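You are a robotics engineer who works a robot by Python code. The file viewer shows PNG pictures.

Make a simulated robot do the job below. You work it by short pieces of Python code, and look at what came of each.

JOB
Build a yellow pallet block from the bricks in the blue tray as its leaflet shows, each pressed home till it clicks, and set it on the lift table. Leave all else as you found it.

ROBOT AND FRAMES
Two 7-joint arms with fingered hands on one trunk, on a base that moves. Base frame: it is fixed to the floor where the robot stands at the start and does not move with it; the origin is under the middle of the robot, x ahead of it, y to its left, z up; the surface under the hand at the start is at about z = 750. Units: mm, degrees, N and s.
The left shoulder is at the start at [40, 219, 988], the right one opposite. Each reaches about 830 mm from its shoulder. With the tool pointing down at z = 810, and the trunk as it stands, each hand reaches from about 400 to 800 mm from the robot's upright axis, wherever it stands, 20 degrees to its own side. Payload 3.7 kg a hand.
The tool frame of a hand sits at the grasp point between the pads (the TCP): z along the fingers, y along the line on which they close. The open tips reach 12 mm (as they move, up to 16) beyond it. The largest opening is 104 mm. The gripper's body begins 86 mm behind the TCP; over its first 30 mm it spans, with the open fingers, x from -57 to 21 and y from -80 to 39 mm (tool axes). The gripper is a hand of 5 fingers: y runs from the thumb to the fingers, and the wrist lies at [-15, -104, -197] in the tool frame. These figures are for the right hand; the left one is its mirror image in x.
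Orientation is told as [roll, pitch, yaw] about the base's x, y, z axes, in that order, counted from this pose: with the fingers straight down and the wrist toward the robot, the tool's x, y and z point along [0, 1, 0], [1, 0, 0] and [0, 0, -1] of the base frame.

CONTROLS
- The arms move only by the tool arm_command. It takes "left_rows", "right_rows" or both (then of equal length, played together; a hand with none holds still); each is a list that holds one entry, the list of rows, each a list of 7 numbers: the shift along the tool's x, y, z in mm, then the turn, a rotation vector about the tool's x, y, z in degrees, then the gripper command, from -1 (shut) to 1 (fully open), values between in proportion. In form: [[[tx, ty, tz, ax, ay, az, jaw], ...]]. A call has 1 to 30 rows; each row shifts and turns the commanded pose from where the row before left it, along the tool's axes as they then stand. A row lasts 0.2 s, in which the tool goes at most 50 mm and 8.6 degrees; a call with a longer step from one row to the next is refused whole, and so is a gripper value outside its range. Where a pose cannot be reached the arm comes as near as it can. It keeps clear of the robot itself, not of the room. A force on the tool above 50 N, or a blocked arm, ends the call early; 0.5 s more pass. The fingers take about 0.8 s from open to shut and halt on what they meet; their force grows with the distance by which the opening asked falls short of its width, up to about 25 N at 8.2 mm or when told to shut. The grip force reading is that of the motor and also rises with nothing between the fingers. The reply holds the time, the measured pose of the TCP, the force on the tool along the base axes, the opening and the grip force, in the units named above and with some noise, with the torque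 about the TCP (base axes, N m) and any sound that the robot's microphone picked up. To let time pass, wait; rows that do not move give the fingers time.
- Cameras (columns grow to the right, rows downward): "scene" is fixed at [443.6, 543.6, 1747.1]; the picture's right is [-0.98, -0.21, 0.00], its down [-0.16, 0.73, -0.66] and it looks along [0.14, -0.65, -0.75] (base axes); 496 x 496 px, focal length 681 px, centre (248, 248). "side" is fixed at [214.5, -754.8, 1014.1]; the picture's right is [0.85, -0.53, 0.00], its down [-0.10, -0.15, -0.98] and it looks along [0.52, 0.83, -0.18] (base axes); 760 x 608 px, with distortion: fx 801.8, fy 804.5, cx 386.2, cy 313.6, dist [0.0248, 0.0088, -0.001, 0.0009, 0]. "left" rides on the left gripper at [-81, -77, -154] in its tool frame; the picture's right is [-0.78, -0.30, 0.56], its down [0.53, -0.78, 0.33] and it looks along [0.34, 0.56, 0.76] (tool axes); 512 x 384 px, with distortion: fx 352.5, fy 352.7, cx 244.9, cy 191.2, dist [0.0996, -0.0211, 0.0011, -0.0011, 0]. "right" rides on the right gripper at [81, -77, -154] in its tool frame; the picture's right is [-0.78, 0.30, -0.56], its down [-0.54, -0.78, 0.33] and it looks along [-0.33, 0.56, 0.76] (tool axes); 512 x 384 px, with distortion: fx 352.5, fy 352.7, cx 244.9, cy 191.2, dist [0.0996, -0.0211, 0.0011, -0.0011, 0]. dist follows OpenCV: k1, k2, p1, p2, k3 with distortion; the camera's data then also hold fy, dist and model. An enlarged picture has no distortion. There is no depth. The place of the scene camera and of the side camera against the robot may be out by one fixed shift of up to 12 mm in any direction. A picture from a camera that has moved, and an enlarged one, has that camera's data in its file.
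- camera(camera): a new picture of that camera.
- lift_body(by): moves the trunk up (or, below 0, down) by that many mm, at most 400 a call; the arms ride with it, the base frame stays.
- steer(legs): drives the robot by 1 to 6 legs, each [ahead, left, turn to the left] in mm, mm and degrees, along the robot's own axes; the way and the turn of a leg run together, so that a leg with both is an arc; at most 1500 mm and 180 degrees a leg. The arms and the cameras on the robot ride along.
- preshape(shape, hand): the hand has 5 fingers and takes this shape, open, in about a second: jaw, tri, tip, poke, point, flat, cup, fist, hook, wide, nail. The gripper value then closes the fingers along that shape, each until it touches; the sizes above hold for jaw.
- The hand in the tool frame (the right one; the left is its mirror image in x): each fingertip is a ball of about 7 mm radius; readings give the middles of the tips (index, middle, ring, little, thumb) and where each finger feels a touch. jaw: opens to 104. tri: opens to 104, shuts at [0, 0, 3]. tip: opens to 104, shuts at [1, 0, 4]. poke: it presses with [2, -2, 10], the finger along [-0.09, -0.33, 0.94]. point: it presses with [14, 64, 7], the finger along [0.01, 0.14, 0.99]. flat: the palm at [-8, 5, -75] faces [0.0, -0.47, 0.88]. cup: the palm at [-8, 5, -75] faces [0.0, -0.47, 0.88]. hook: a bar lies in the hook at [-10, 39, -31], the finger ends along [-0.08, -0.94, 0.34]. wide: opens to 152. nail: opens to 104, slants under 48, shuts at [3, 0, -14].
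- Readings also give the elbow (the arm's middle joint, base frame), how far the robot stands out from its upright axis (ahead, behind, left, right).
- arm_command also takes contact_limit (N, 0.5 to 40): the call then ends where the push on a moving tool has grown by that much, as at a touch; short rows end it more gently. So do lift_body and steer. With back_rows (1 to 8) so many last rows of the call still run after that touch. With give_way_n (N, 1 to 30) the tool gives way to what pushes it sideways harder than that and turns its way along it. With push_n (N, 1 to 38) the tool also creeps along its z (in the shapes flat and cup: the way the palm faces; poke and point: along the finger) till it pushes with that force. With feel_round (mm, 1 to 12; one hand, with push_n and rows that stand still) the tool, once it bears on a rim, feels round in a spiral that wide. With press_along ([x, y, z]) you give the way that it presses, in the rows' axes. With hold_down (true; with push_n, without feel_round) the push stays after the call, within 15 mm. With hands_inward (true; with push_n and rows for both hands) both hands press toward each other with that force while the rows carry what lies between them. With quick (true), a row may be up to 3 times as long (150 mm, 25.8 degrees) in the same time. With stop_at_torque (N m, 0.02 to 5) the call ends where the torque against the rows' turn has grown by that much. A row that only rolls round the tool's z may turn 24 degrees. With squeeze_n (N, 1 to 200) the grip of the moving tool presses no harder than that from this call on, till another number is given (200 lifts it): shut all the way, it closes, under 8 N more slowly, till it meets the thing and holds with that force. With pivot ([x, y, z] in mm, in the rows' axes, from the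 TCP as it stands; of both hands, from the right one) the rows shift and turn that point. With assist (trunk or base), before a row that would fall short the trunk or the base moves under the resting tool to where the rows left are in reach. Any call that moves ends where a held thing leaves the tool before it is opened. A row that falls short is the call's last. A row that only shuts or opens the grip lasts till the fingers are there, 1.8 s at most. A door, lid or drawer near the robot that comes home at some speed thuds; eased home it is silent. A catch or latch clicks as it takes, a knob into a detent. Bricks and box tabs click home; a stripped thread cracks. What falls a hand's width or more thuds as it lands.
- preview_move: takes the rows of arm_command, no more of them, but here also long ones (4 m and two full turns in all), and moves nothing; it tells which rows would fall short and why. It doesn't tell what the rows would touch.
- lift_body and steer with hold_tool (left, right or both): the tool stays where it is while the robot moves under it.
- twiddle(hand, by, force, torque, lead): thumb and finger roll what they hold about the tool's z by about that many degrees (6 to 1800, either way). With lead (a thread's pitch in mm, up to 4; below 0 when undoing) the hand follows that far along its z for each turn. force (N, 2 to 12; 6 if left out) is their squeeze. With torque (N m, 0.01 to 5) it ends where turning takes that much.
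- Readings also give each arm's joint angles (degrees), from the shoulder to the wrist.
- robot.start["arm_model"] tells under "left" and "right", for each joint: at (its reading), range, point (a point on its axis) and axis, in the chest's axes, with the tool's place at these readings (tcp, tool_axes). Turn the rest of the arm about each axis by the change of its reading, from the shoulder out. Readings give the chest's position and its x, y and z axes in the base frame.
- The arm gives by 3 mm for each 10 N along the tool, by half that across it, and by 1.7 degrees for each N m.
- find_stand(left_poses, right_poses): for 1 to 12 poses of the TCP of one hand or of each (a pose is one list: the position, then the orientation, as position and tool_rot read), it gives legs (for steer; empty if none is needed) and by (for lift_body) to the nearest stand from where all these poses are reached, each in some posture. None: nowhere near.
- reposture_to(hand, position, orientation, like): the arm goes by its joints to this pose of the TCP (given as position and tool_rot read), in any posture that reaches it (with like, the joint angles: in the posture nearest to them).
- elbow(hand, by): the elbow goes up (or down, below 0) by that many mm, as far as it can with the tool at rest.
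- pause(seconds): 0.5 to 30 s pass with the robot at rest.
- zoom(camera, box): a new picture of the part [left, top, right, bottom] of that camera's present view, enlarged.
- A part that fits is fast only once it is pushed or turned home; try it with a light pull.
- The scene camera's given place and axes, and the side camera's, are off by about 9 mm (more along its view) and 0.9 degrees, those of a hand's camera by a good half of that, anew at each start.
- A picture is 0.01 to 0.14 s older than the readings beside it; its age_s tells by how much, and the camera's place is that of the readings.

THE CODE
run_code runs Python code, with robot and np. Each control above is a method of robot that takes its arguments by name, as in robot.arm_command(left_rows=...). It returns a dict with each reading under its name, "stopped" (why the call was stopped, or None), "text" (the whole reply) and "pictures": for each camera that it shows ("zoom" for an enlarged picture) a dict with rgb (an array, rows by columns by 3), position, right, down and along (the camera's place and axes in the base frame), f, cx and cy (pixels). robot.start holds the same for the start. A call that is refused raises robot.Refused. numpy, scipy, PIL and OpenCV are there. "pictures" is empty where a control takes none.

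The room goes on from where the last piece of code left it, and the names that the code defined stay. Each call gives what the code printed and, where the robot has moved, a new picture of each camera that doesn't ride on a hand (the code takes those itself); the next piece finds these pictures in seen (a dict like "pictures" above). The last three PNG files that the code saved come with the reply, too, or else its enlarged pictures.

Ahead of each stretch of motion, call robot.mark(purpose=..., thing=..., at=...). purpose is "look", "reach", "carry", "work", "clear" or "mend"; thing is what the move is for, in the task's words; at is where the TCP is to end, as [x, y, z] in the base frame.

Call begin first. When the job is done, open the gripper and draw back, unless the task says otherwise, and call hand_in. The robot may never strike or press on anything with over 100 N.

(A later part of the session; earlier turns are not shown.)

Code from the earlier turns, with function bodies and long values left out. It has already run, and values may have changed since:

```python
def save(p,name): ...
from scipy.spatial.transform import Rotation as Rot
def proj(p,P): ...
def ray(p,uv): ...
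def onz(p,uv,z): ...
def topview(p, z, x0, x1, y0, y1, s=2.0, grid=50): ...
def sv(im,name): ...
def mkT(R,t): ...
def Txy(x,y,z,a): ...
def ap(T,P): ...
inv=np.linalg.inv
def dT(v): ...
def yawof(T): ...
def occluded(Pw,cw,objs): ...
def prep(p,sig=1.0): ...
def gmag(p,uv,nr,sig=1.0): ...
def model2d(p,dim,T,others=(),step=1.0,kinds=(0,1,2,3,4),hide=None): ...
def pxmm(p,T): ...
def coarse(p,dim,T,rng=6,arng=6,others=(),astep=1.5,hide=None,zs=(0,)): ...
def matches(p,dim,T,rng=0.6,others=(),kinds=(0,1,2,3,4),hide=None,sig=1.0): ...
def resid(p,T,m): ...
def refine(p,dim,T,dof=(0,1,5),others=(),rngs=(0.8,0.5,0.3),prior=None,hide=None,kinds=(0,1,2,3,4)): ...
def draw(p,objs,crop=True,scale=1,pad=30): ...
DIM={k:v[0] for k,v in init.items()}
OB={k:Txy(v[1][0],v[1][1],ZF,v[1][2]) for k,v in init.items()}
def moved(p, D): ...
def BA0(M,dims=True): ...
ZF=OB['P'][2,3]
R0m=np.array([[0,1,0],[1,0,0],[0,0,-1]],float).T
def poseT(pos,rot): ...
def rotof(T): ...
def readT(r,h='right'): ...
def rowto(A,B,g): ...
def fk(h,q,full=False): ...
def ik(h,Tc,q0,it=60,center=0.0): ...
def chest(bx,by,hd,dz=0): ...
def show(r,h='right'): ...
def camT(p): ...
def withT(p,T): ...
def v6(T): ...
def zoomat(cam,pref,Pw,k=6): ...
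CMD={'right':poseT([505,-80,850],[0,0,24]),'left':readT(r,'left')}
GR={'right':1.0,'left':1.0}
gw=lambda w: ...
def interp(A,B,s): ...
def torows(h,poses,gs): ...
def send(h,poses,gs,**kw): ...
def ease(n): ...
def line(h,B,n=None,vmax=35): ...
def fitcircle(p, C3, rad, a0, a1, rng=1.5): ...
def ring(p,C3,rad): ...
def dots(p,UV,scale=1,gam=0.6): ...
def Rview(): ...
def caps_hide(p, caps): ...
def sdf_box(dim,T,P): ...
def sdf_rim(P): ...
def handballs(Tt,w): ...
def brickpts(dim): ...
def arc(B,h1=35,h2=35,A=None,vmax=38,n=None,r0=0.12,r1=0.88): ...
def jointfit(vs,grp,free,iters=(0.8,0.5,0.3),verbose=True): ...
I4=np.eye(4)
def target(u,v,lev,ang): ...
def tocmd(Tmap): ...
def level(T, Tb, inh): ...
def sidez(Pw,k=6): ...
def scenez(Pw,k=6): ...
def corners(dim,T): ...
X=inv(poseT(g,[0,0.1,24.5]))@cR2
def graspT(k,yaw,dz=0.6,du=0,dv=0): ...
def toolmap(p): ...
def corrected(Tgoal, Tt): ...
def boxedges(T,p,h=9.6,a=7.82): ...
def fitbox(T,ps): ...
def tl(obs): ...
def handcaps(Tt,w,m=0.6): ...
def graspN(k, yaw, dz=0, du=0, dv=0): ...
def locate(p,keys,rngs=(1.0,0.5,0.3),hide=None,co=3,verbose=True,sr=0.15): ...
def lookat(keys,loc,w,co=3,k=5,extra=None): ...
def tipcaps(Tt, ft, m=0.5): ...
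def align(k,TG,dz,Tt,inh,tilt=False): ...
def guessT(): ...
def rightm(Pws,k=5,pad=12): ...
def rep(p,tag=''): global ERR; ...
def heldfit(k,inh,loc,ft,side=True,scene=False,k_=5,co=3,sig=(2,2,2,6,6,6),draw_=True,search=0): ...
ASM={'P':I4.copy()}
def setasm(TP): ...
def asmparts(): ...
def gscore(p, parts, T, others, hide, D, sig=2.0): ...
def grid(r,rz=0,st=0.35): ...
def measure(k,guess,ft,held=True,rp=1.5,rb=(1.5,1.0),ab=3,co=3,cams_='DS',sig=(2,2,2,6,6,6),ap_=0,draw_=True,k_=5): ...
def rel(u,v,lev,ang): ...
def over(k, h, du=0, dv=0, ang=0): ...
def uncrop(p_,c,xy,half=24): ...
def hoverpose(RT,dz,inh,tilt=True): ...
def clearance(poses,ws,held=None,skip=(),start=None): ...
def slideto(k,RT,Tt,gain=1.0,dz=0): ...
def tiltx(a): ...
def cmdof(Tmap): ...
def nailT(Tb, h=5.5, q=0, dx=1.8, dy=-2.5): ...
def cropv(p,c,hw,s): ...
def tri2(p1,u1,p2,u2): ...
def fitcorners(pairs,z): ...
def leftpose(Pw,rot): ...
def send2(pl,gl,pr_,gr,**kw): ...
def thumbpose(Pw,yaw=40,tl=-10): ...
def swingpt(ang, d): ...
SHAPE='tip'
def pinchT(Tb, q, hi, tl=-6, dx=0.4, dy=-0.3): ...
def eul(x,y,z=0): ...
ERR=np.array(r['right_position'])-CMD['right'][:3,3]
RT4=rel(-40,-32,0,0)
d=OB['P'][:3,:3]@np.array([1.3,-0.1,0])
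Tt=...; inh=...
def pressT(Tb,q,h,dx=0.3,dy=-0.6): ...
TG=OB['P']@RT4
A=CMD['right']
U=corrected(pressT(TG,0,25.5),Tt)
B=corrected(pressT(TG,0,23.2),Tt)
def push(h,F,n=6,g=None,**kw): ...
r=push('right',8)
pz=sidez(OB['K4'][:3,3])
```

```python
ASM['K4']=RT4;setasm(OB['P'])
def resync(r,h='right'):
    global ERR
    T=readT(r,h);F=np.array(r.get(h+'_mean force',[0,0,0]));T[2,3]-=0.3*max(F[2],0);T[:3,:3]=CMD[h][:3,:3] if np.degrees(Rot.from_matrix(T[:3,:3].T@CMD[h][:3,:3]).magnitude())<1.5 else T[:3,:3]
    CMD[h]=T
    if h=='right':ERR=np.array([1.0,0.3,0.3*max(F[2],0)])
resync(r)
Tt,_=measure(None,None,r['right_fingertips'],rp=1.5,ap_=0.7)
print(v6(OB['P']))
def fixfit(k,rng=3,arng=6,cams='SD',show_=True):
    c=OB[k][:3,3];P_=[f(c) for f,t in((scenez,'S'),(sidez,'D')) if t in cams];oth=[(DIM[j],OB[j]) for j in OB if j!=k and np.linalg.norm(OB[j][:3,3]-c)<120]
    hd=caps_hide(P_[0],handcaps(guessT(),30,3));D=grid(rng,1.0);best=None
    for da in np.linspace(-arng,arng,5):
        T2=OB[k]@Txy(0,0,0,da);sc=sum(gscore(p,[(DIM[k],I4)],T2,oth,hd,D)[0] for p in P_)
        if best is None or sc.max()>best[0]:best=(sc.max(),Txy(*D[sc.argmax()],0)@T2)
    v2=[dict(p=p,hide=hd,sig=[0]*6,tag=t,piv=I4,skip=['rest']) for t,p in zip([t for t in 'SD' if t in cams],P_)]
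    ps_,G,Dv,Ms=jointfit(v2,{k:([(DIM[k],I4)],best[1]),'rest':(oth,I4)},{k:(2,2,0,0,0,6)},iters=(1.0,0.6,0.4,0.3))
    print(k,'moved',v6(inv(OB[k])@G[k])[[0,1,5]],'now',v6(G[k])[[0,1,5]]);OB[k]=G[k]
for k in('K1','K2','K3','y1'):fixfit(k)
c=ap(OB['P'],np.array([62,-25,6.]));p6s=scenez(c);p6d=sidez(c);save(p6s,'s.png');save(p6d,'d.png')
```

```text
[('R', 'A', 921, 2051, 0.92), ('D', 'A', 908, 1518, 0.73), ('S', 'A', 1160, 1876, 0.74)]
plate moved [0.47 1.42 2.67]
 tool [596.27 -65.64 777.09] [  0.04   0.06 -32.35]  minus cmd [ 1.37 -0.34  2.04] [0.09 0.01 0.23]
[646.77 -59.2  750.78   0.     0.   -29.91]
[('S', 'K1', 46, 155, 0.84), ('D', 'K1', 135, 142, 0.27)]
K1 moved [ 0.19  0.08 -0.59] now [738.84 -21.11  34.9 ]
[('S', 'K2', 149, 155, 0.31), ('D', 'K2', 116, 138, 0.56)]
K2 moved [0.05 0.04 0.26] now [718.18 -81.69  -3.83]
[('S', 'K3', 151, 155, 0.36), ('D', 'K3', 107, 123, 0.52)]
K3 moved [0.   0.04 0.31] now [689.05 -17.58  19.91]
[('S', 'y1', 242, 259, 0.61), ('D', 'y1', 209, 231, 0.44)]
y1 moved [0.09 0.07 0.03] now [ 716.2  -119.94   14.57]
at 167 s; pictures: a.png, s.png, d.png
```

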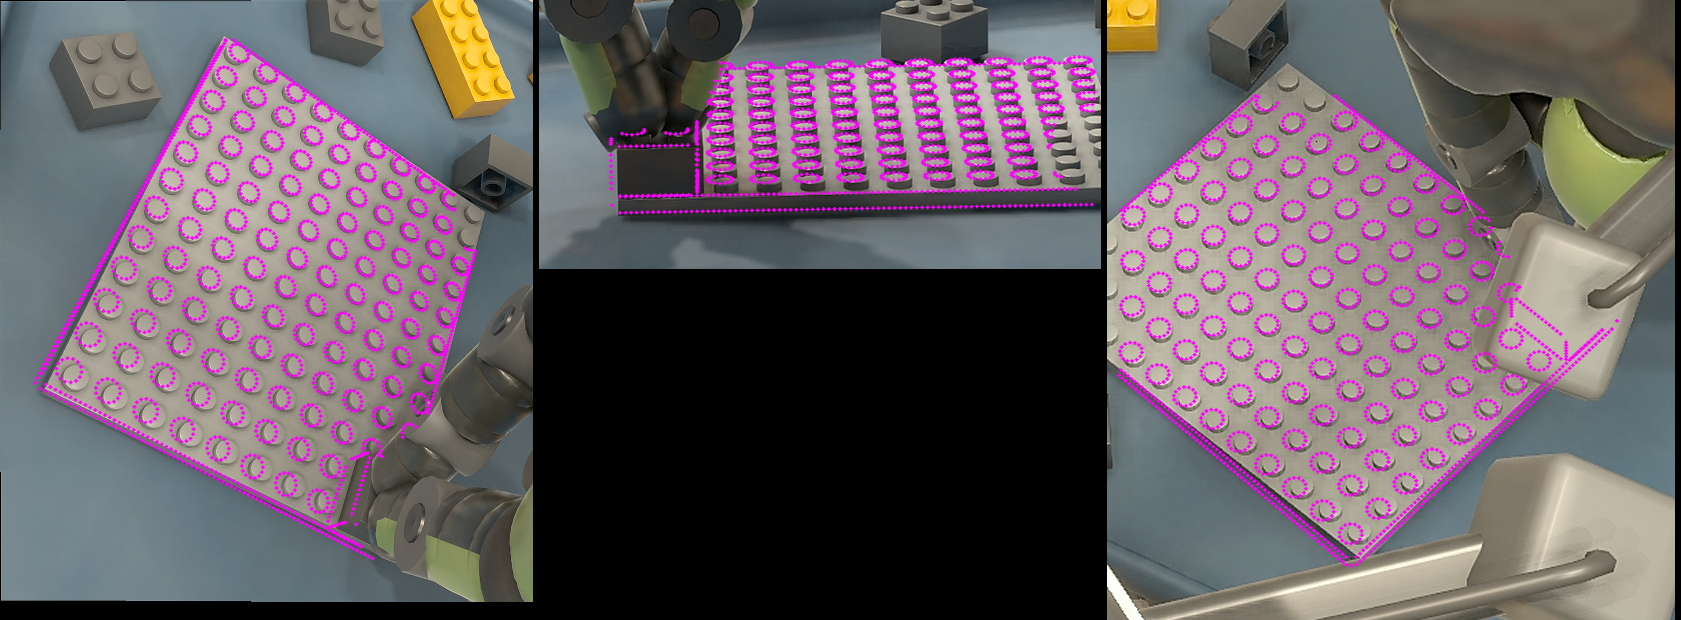

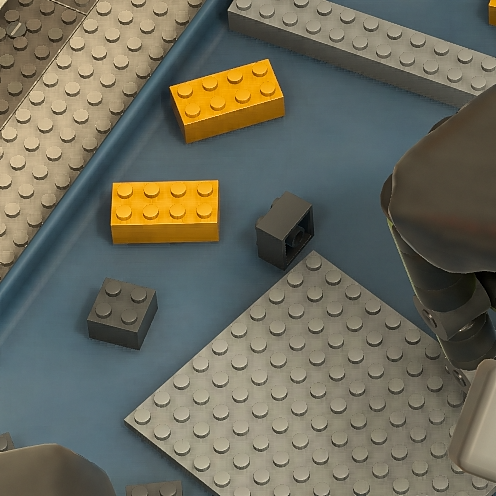

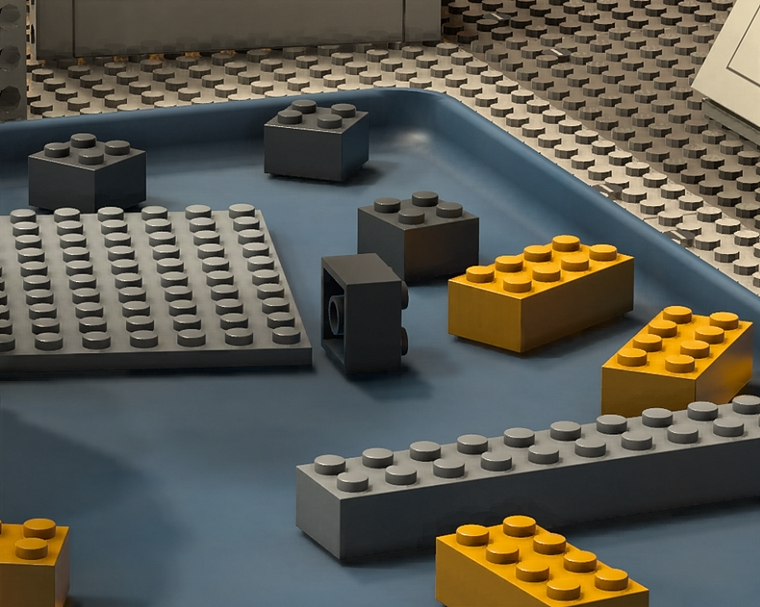

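```python
W=np.array([np.ravel(onz(p6s,np.array([uv],float),ZF+15.8)) for uv in[(256,222),(287,193),(314,204),(284,238)]]);print(W)
zb=(W[0]+W[1]-W[2]-W[3]);zb[2]=0;zb/=np.linalg.norm(zb);yb=np.array([0,0,1.]);xb=np.cross(yb,zb)
o=(W[2]+W[3])/2;o[2]=ZF+7.9
OB['K6']=mkT(np.c_[xb,yb,zb],o)
v2=[dict(p=p,hide=None,sig=[0]*6,tag=t,piv=I4,skip=['rest']) for t,p in(('S',p6s),('D',p6d))]
ps_,G,Dv,Ms=jointfit(v2,{'K6':([(DIM['K6'],I4)],OB['K6']),'rest':([],I4)},{'K6':(1,1,1,3,3,3)},iters=(1.2,0.8,0.5,0.3))
print(G['K6'].round(2),OB['K6'].round(2));OB['K6']=G['K6']
Tt,_=measure(None,None,r['right_fingertips'],rp=2,ap_=1.4)
print(v6(OB['P']))
```

```text
[[ 685.88 -114.81  766.58]
 [ 679.71 -127.11  766.58]
 [ 670.82 -124.98  766.58]
 [ 676.27 -111.03  766.58]]
[('S', 'K6', 83, 89, 0.31), ('D', 'K6', 87, 89, 0.19)]
[[   0.34   -0.      0.94  674.05]
 [   0.94   -0.     -0.34 -117.44]
 [   0.      1.      0.    758.73]
 [   0.      0.      0.      1.  ]] [[   0.3     0.      0.95  673.54]
 [   0.95    0.     -0.3  -118.01]
 [  -0.      1.      0.    758.68]
 [   0.      0.      0.      1.  ]]
[('R', 'A', 1917, 2086, 0.3), ('D', 'A', 1531, 1609, 0.27), ('S', 'A', 1652, 1929, 0.32)]
plate moved [ 0.12 -0.54  1.47]
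 tool [596.27 -65.83 775.97] [  0.15  -0.28 -32.4 ]  minus cmd [ 1.37 -0.53  0.92] [ 0.2  -0.33  0.18]
[646.6  -59.73 750.78   0.     0.   -28.44]
at 167 s; pictures: a.png
```

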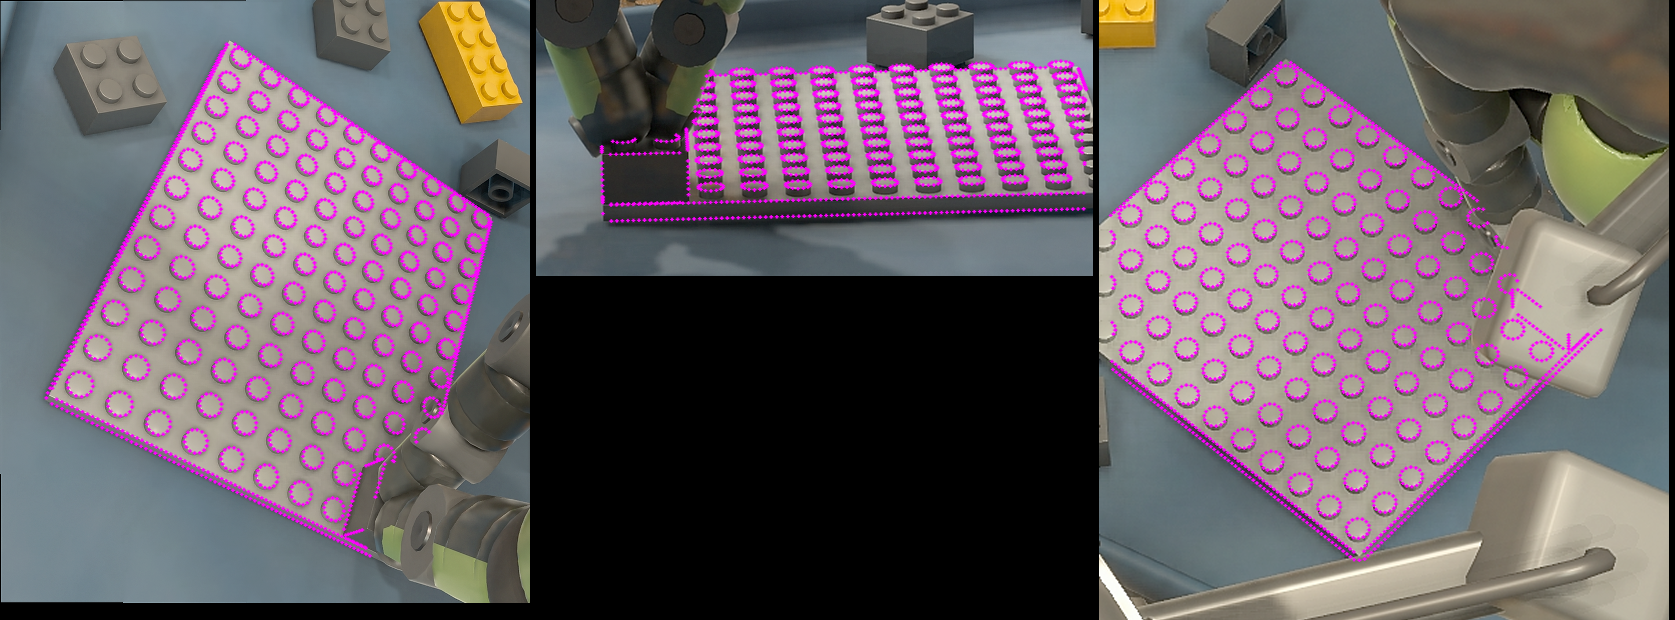

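```python
handballs0=handballs
def handballs(Tt,w):
    S,R=handballs0(Tt,w);h=w/2
    if SHAPE=='tip':
        N=np.array([(x,h+y,z) for x in(-3,0.5,4) for y,z in((10,11.4),(13,8.3),(15.6,5.4))]+[(x,-h-y,z) for x in(-4,0,4) for y,z in((11.6,11.8),(15,8.2),(18,4.5))],float)
        S=np.r_[S,ap(Tt,N)];R=np.r_[R,np.full(len(N),0.8)]
    return S,R
def gapat(G,w,skip):
    S,R=handballs(G,w);b=[(round(float((sdf_box(DIM[k],OB[k],S)-R).min()),1),k) for k in OB if k not in skip]+[(round(float((sdf_rim(S)-R).min()),1),'rim')]
    return sorted(b)[:2]
def floorT(k,yaw,h=12.5,dx=0.3,dy=-0.6,du=0):
    T=OB[k];a=yawof(T);a+=90*np.round((yaw-a)/90)
    return poseT([*T[:2,3],ZF+h],[0,0,a])@Txy(-dx+du,-dy,0,0)
for k in('K1','K2','K3'):
    for yw in(-60,-10,30,100):
        G=floorT(k,yw);print(k,rotof(G)[2].round(0),gapat(G,23,(k,)),gapat(G,7,(k,)))
for nm,(u,v) in dict(B=(40,-32),C=(40,32),D=(-40,32)).items():
    for q in(0,90):
        G=OB['P']@rel(u,v,0,q)@Txy(0,0,14,0)@mkT(R0m,[0,0,0]);print(nm,G[:3,3],rotof(G),gapat(G,22,('P',)))
```

```text
K1 -55.0 [(-6.1, 'rim'), (24.0, 'K3')] [(-3.0, 'rim'), (26.1, 'K3')]
K1 35.0 [(-7.0, 'rim'), (11.3, 'P')] [(-3.7, 'rim'), (19.1, 'P')]
K1 35.0 [(-7.0, 'rim'), (11.3, 'P')] [(-3.7, 'rim'), (19.1, 'P')]
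K1 125.0 [(-5.8, 'rim'), (25.6, 'K3')] [(-1.9, 'rim'), (27.6, 'K3')]
K2 -94.0 [(0.4, 'y1'), (9.2, 'P')] [(8.0, 'y1'), (12.5, 'P')]
K2 -4.0 [(-0.4, 'P'), (0.8, 'rim')] [(5.0, 'P'), (8.7, 'rim')]
K2 -4.0 [(-0.4, 'P'), (0.8, 'rim')] [(5.0, 'P'), (8.7, 'rim')]
K2 86.0 [(-1.0, 'y1'), (10.0, 'P')] [(6.6, 'y1'), (13.3, 'P')]
K3 -70.0 [(-3.6, 'rim'), (-1.5, 'P')] [(2.1, 'P'), (2.6, 'rim')]
K3 20.0 [(-2.7, 'P'), (3.6, 'rim')] [(0.3, 'P'), (8.0, 'rim')]
K3 20.0 [(-2.7, 'P'), (3.6, 'rim')] [(0.3, 'P'), (8.0, 'rim')]
K3 110.0 [(-2.8, 'rim'), (-1.4, 'P')] [(1.9, 'P'), (3.8, 'rim')]
B [ 666.54 -106.92  767.98] [  0.     0.   -28.44] [(-9.7, 'K6'), (6.2, 'y1')]
B [ 666.54 -106.92  767.98] [ 0.    0.   61.56] [(5.7, 'K6'), (27.3, 'K2')]
C [697.01 -50.64 767.98] [  0.     0.   -28.44] [(6.6, 'K3'), (7.1, 'K2')]
C [697.01 -50.64 767.98] [ 0.    0.   61.56] [(6.8, 'K3'), (15.6, 'K2')]
D [626.67 -12.54 767.98] [  0.     0.   -28.44] [(20.2, 'rim'), (27.6, 'K3')]
D [626.67 -12.54 767.98] [ 0.    0.   61.56] [(5.5, 'rim'), (25.1, 'K4')]
at 167 s; pictures: none, as the robot has not moved
```

```python
c=np.array([722,-35,ZF+5]);pc=scenez(c,5);pz=sidez(c,6)
pr=rightm(np.array([[680,10,ZF],[770,0,ZF],[770,-100,ZF],[680,-100,ZF]]),4)
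a=topview(pr,ZF,660,790,-110,30,6,grid=10);b=topview(pr,ZF+9,660,790,-110,30,6,grid=10)
sv(np.hstack([a,b]),'t.png');save(pz,'d.png')
for z in range(0,16,3):print(z,[round(float(sdf_rim(np.array([[740,y,ZF+z]],float))[0]),1) for y in(-20,-15,-10,-5,0,5)])
print(pr['position'])
```

```text
0 [13.0, 8.1, 3.3, -1.6, 0.4, 5.3]
3 [13.0, 8.1, 3.3, -1.6, 0.4, 5.3]
6 [13.0, 8.1, 3.3, -1.6, 0.4, 5.3]
9 [13.0, 8.1, 3.3, -1.6, 0.4, 5.3]
12 [13.1, 8.3, 3.6, -0.5, 1.0, 5.5]
15 [13.8, 9.2, 5.0, 2.2, 3.1, 6.7]
[577.75  48.17 928.59]
at 167 s; pictures: t.png, d.png
```

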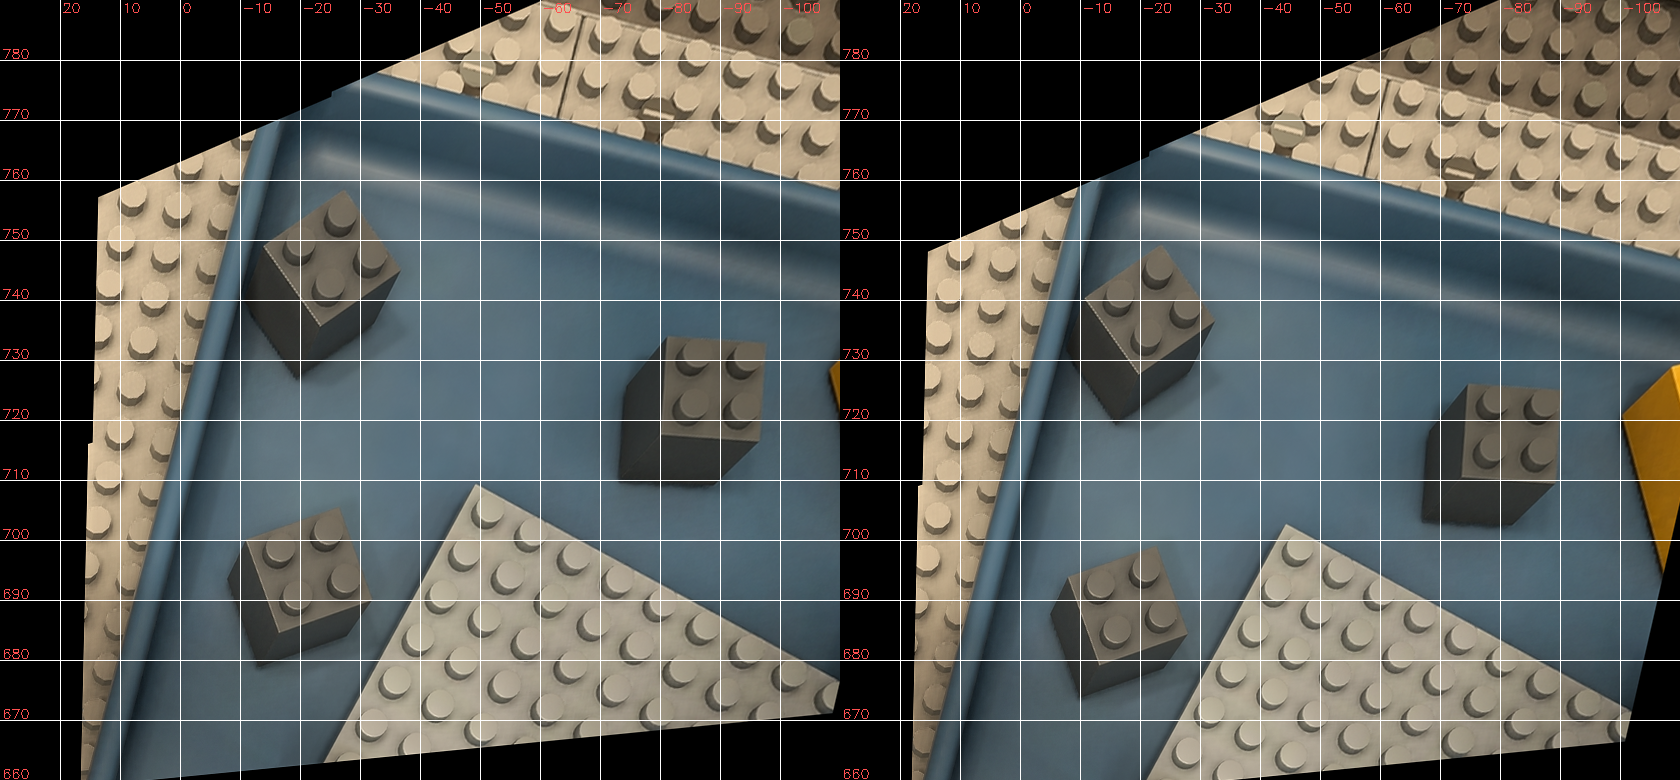

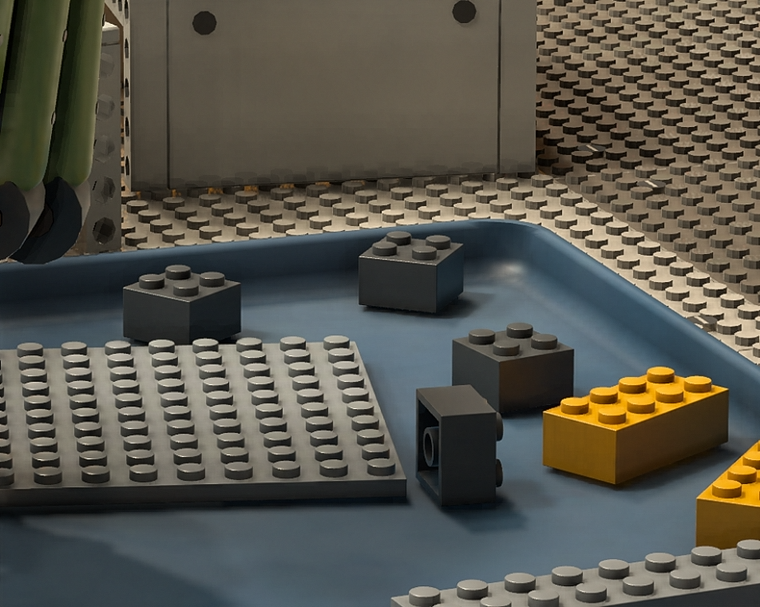

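```python
A=CMD['right'];d=np.array([-41,-8.5,0.])
A1=Txy(0,0,1.0,0)@A;B=Txy(*d,0)@A1
robot.mark(purpose='carry',thing='grey plate',at=B[:3,3].tolist())
r=send('right',[A1]+[interp(A1,B,s) for s in ease(7)],gw(1))
OB['P']=Txy(*d,0)@OB['P'];setasm(OB['P'])
G=floorT('K3',20);robot.mark(purpose='reach',thing='black 2x2 brick',at=G[:3,3].tolist())
ERR=np.array([1.3,0,0.3])
ps=arc(cmdof(Txy(0,0,14,0)@G),h1=18,h2=12);ws=[1,8]+[23]*(len(ps)-2)
print(len(ps),clearance(ps,ws,skip=('K4',)))
r=send('right',ps+[ps[-1]],[gw(w) for w in ws+[23]])
Tt,_=measure(None,None,r['right_fingertips'],rp=4,ap_=2.8,co=4)
print(v6(OB['P']))
```

```text
t 168.9 pos [555.5, -75.5, 776.5] rot [0.4, -0.5, -32.4] F [4.2, 0.7, 5.9] Tq [0.06, -0.08, 0.01] w 0.0 gf 2.6 stopped: None
    {'right_touch': [[3.2, 6.1, 9.3], None, None, None, None], "right joints allow a turn about the tool's z of": [80.0, -250.0]}
12 [(7.1, 'P'), (11.8, 'P'), (15.7, 'P'), (19.0, 'P'), (21.0, 'P'), (22.0, 'P'), (21.6, 'P'), (14.4, 'K3'), (12.0, 'K3'), (11.2, 'K3'), (9.6, 'rim'), (7.9, 'rim')]
t 171.7 pos [687.4, -18.9, 776.6] rot [-0.3, 0.1, 20.1] F [0.0, -0.1, -0.5] Tq [0.02, 0.0, -0.01] w 23.1 gf 0.0 stopped: None
    {"right joints allow a turn about the tool's z of": [80.0, -70.0]}
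[('R', 'A', 278, 281, 0.24), ('D', 'A', 1717, 1794, 0.32), ('S', 'A', 1411, 2044, 0.37)]
plate moved [0.98 4.44 2.08]
 tool [688.1  -18.61 777.52] [ 0.03  0.01 19.98]  minus cmd [-0.06 -1.27 -2.08] [0.03 0.01 0.08]
[608.58 -64.79 750.78   0.     0.   -26.35]
at 172 s; pictures: scene, side, a.png
```

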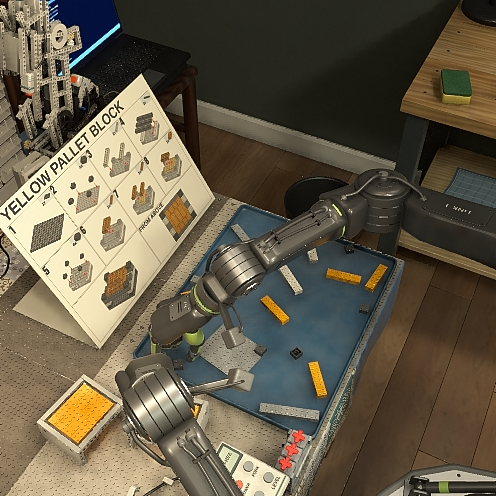

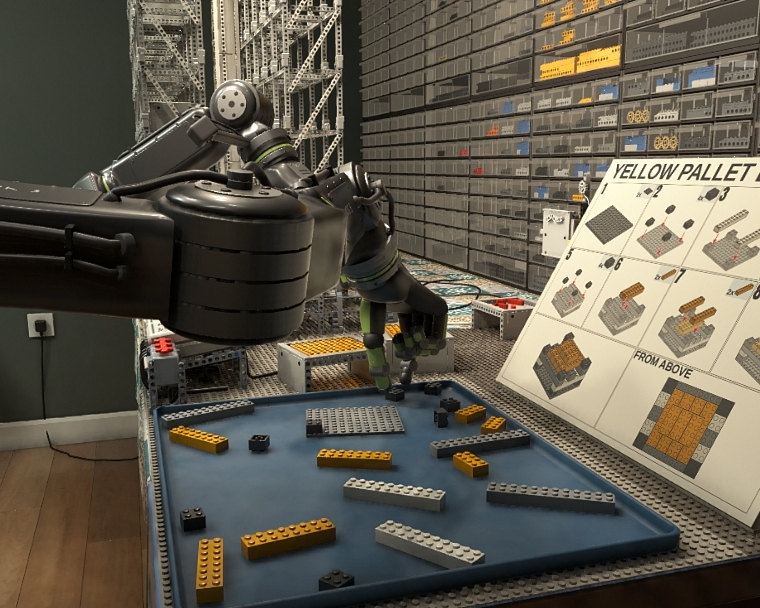

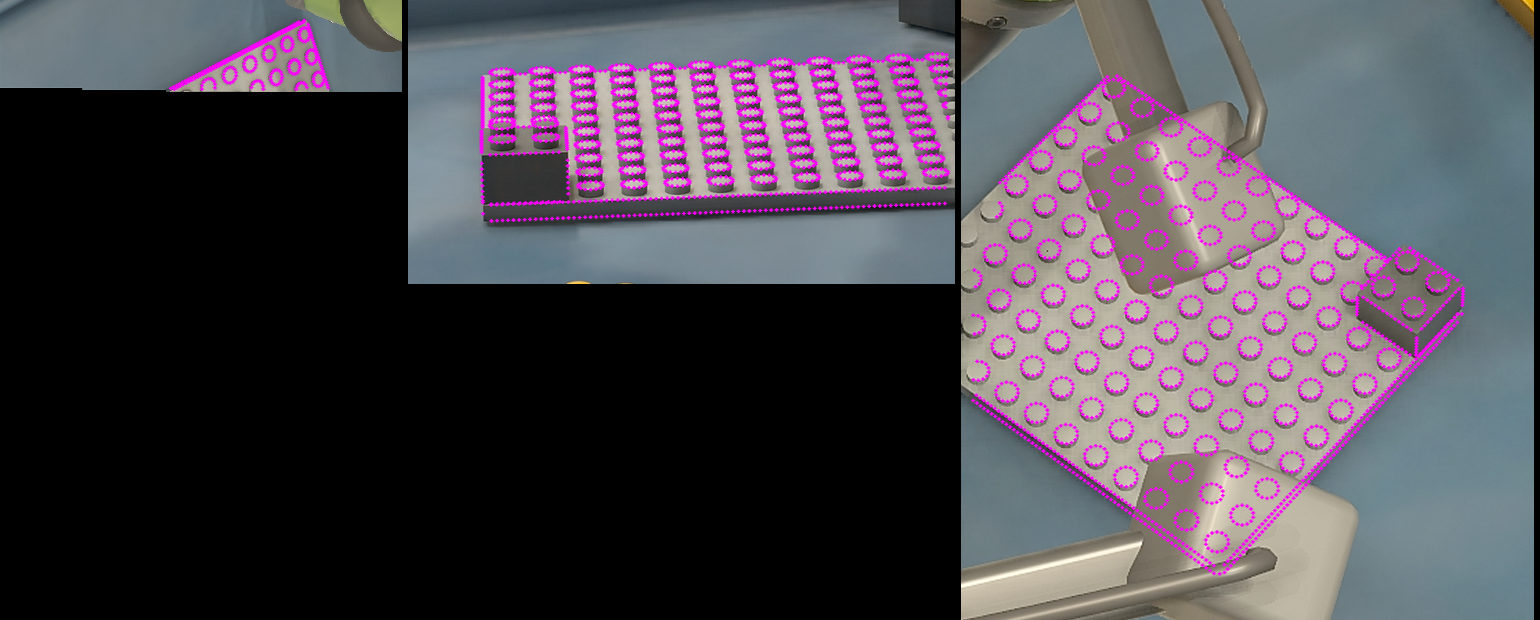

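```python
def drawfit(allp,objs,hd,ctrP,oth=(),name='a.png',H=520):
    ims=[]
    for p in allp:
        uv=np.concatenate([model2d(p,d,T,list(oth)+[o for j,o in enumerate(objs) if j!=i],hide=hd)[1] for i,(d,T) in enumerate(objs)])
        c=proj(p,ctrP);pad=11*pxmm(p,objs[0][1]);sh=np.array(p['rgb'].shape[1::-1]);a=np.clip(c.min(0)-pad,0,sh-20);b=np.clip(c.max(0)+pad,a+20,sh);s=min(H/(b-a)[1],1700/len(allp)/(b-a)[0])
        ims.append(dots(p,uv,s,0.7)[int(a[1]*s):int(b[1]*s),int(a[0]*s):int(b[0]*s)])
    H=max(i.shape[0] for i in ims);sv(np.hstack([np.pad(i,((0,H-i.shape[0]),(0,6),(0,0))) for i in ims]),name)
def pickfit(k,ft,cams_='DS',co=4,sig=(1,1,0,0,0,3),k_=5):
    Tt=guessT();Tb=OB[k];P=corners(DIM[k],Tb);pr=rightm(P,k_,14);fx={}
    if 'D' in cams_: fx['D']=sidez(Tb[:3,3])
    if 'S' in cams_: fx['S']=scenez(Tb[:3,3])
    hd=caps_hide(pr,tipcaps(Tt,ft));oth=[(DIM[j],OB[j]) for j in OB if j!=k and np.linalg.norm(OB[j][:3,3]-Tb[:3,3])<130]
    D=grid(co,1.0);sc,_=gscore(pr,[(DIM[k],I4)],Tb,oth,hd,D);sc-=0.004*sc.max()*D[:,2]**2
    pr=withT(pr,Txy(*(-D[sc.argmax()]),0)@camT(pr));Tt=toolmap(pr);hd=caps_hide(pr,tipcaps(Tt,ft))
    hd2=caps_hide(pr,tipcaps(Tt,ft,1.5)+[(ap(Tt,[-8,-10,-100]),ap(Tt,[-15,-104,-197]),45)])
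    vs=[dict(p=pr,hide=hd,sig=[1.5,1.5,1.5,.1,.1,.2],tag='R',piv=toolmap(pr),skip=['rest'])]+[dict(p=p,hide=hd2,sig=[0]*6,tag=t,piv=I4,skip=['rest']) for t,p in fx.items()]
    ps_,G,Dv,Ms=jointfit(vs,{k:([(DIM[k],I4)],Tb),'rest':(oth,I4)},{k:sig},iters=(1.0,0.6,0.4,0.3))
    print(k,'moved',v6(inv(Tb)@G[k]));OB[k]=G[k];Tt=rep(ps_[0])
    print('tips in brick',ap(inv(OB[k])@Tt,np.array(ft)[[0,4]]).round(1).tolist(),'TCP over floor',round(Tt[2,3]-ZF,2))
    drawfit([ps_[0]]+list(fx.values()),[(DIM[k],OB[k])],hd,P,oth);return Tt
Tt=pickfit('K3',r['right_fingertips'])
```

```text
[('R', 'K3', 141, 145, 0.11), ('D', 'K3', 105, 116, 0.68), ('S', 'K3', 152, 155, 0.38)]
K3 moved [-0.09  0.02  0.    0.    0.   -0.33]
 tool [688.42 -18.78 776.39] [ 0.    0.02 19.98]  minus cmd [ 0.26 -1.44 -3.2 ] [0.   0.02 0.07]
tips in brick [[17.2, -1.8, 19.4], [-20.7, -0.8, 21.0]] TCP over floor 23.0
at 172 s; pictures: a.png
```

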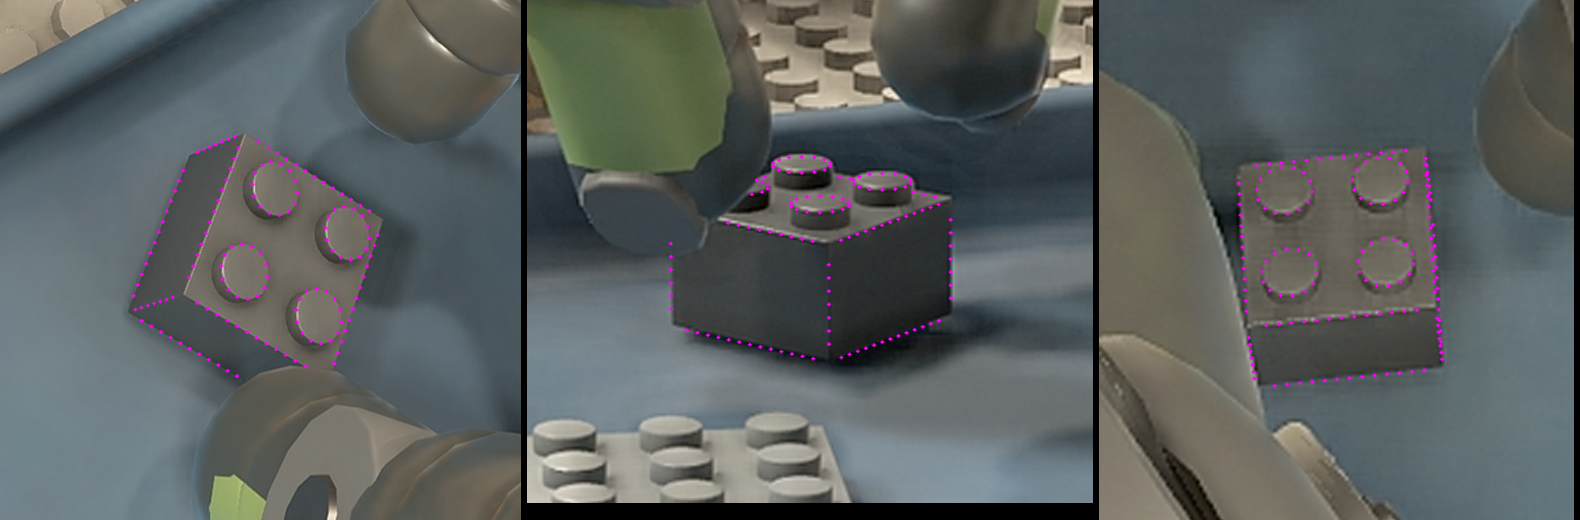

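```python
Tt[2,3]+=0.3
G=floorT('K3',20,h=12.7);A=CMD['right'];B=corrected(G,Tt)
robot.mark(purpose='reach',thing='black 2x2 brick',at=G[:3,3].tolist())
def down(A,B,ss=(0.25,0.6,0.87,1)):
    out=[]
    for s in ss:
        T=interp(A,B,min(1,s*1.6));T[2,3]=A[2,3]+s*(B[2,3]-A[2,3]);out.append(T)
    return out
r=send('right',down(A,B)+[B,B],[gw(23)]*3+[gw(20)]*3)
print(r['right_fingertips'])
pz=sidez(OB['K3'][:3,3]);sv(cropv(pz,OB['K3'][:3,3]+[0,0,4],130,4),'d0.png')
```

```text
t 173.4 pos [687.4, -17.6, 767.8] rot [-0.3, 0.1, 20.1] F [-0.2, 0.0, -0.4] Tq [-0.01, -0.01, 0.0] w 17.8 gf 0.1 stopped: None
    {'left_mean force': [0.26, -0.06, -0.03], 'right_mean force': [-0.17, -0.01, 0.06], "right joints allow a turn about the tool's z of": [70.0, -70.0]}
[[0.4, 17.3, 4.2], [-8.3, -3.9, -47.4], [-25.2, -7.1, -56.1], [-36.2, -9.3, -62.9], [-1.0, -17.0, 3.1]]
origin [249 152] scale 4 centre [523.76 521.99]
at 173 s; pictures: scene, side, d0.png
```

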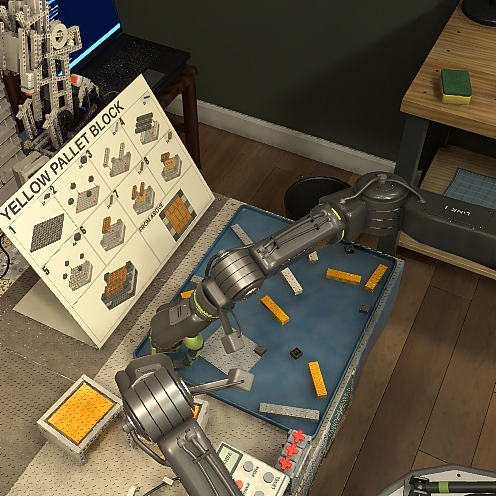

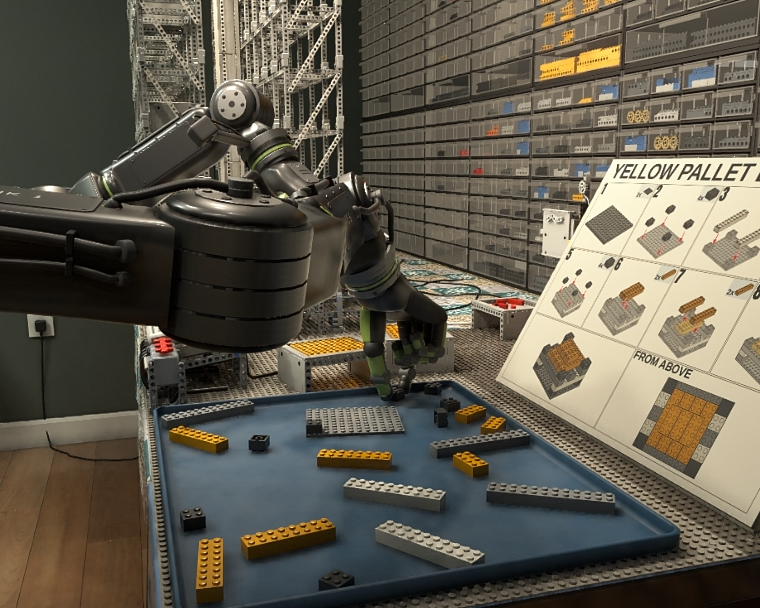

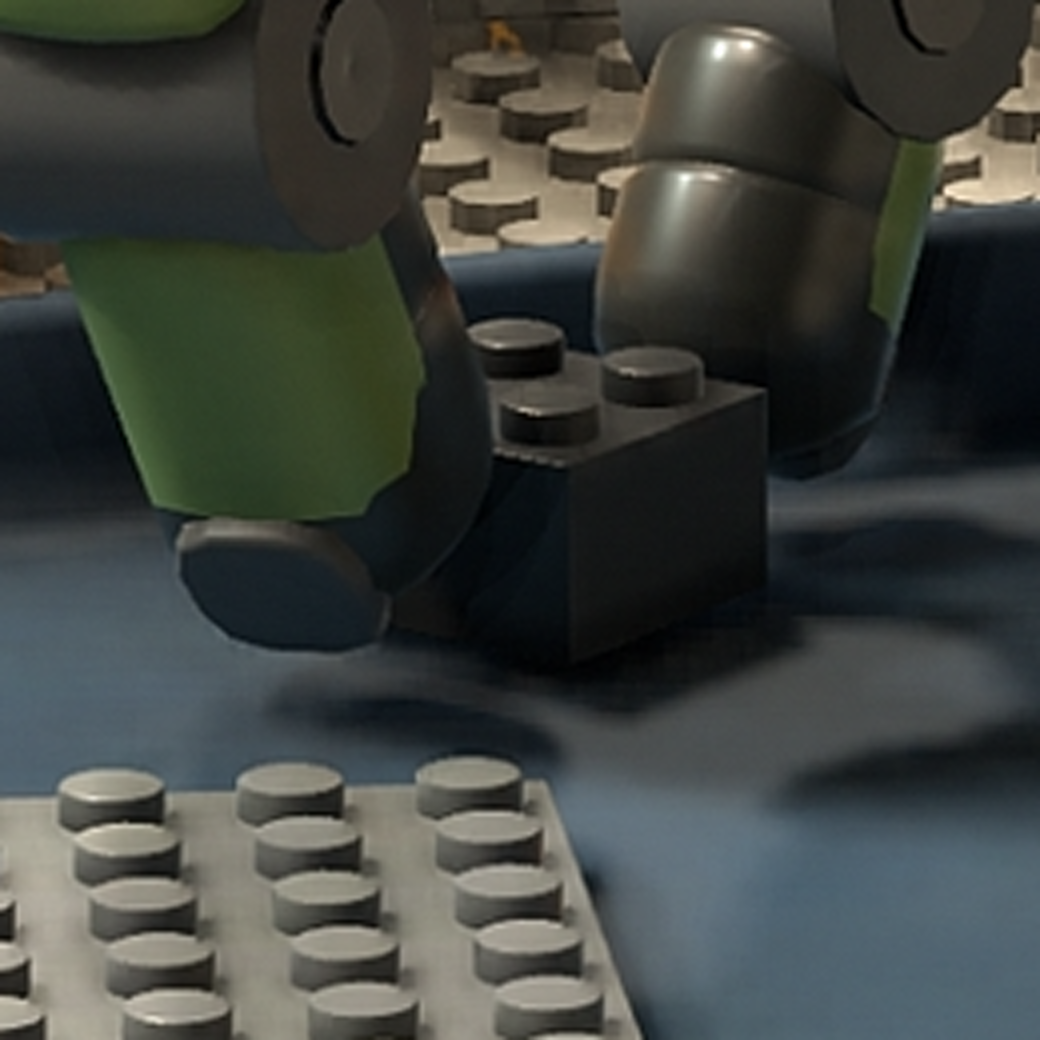

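```python
Tt=pickfit('K3',r['right_fingertips'])
# height of the thumb nail from the side picture
def nailz(p,uv,Tt,y):
    o=np.array(p['position']);d=np.ravel(ray(p,np.array(uv,float)));o2=ap(inv(Tt),o);d2=Tt[:3,:3].T@d
    q=o2+d2*(y-o2[1])/d2[1];return q.round(1),round(ap(Tt,q)[2]-ZF,2)
print(nailz(pz,np.array([300,651])/4+[249,152],Tt,-17-3.8))
```

```text
[('R', 'K3', 135, 141, 0.22), ('D', 'K3', 77, 86, 0.61), ('S', 'K3', 153, 155, 0.35)]
K3 moved [0.66 0.19 0.   0.   0.   1.11]
 tool [689.08 -16.92 766.89] [ 0.   -0.01 19.69]  minus cmd [-0.03 -1.01 -2.1 ] [0.   0.01 0.18]
tips in brick [[17.1, 0.1, 9.5], [-17.2, -0.7, 10.6]] TCP over floor 13.5
(array([ -3. , -20.8,  10.5]), np.float64(2.97))
at 173 s; pictures: a.png
```

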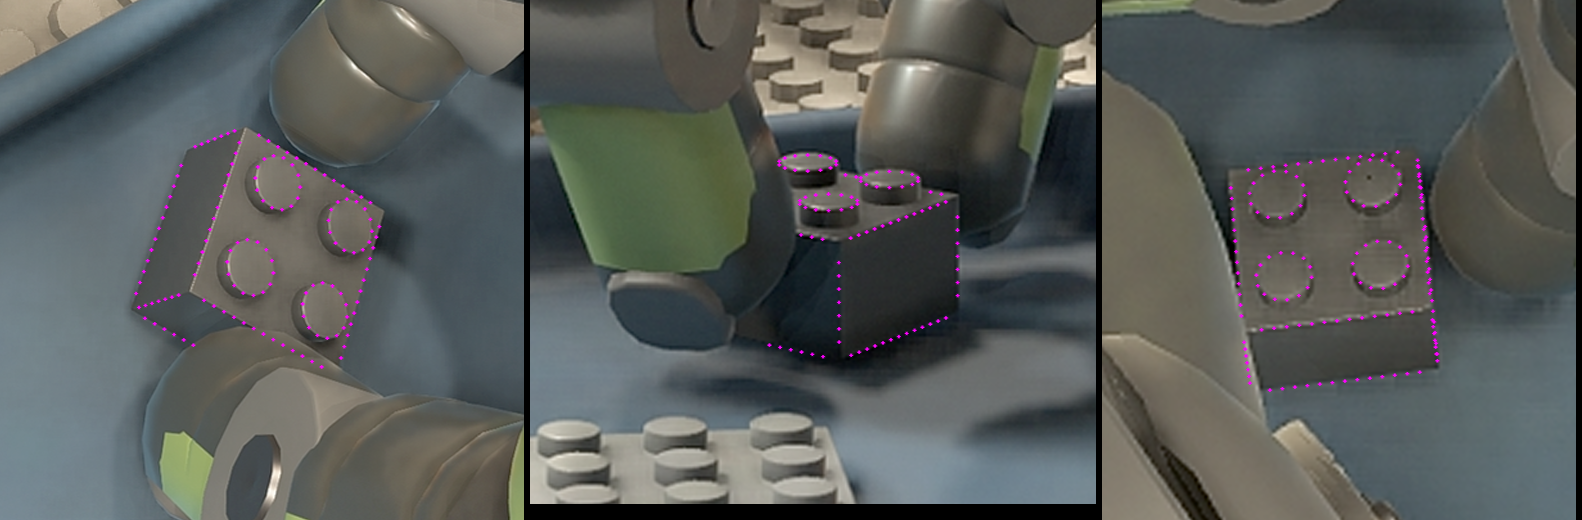

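```python
def unbias(Tt,k,frac=None):
    global ERR
    c=(Tt@X)[:3,3];f=0.11/(8*max(DIM[k][:2])) if frac is None else frac
    T=Tt.copy();T[:3,3]+=f*(c-OB[k][:3,3]);ERR=tocmd(T)[:3,3]-CMD['right'][:3,3];return T
print(DIM['K3'])
Tt=unbias(Tt,'K3');print(Tt[2,3]-ZF,ERR)
G=floorT('K3',20,h=12.3,dx=0.1,dy=-0.3);A=CMD['right'];B=corrected(G,Tt);print(B[:3,3]-A[:3,3])
robot.mark(purpose='reach',thing='black 2x2 brick',at=G[:3,3].tolist())
r=send('right',[interp(A,B,.7),B,B,B],[gw(20),gw(20),gw(20),gw(7)],squeeze_n=3)
print(r['right_fingertips'])
r=send('right',[Txy(0,0,z,0)@B for z in(2,6,10,12)],gw(7))
print(r['right_fingertips'])
pz=sidez(OB['K3'][:3,3]);sv(cropv(pz,OB['K3'][:3,3]+[0,0,14],130,4),'d0.png')
```

```text
(2, 2, 9.6)
14.660777166555249 [-0.74 -0.63 -0.94]
[ 1.2  -0.32 -2.36]
t 174.8 pos [689.4, -15.8, 765.6] rot [-0.3, 0.0, 20.6] F [0.8, -1.8, 4.7] Tq [-0.03, -0.05, -0.03] w 8.6 gf 2.9 stopped: None
    {'left_mean force': [-0.23, -0.2, -0.06], 'right_mean force': [1.19, -1.99, 3.42], "right joints allow a turn about the tool's z of": [80.0, -70.0]}
[[2.1, 9.3, 2.9], [-9.1, -2.7, -50.0], [-25.1, -6.7, -58.2], [-35.9, -7.9, -65.4], [-0.2, -11.1, 3.4]]
t 175.9 pos [687.7, -17.9, 775.7] rot [-0.3, 0.1, 20.6] F [-0.6, 0.7, 0.1] Tq [-0.04, -0.03, -0.03] w 9.4 gf 2.6 stopped: None
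    {'right_touch': [[1.4, 7.2, 3.2], None, None, None, [-0.2, -8.7, 2.6]], "right joints allow a turn about the tool's z of": [80.0, -70.0]}
[[1.1, 9.0, 3.3], [-8.7, -3.6, -52.6], [-25.5, -5.8, -61.1], [-36.2, -6.2, -65.7], [-0.2, -11.1, 3.4]]
origin [249 101] scale 4 centre [522.34 520.67]
at 176 s; pictures: scene, side, d0.png
```

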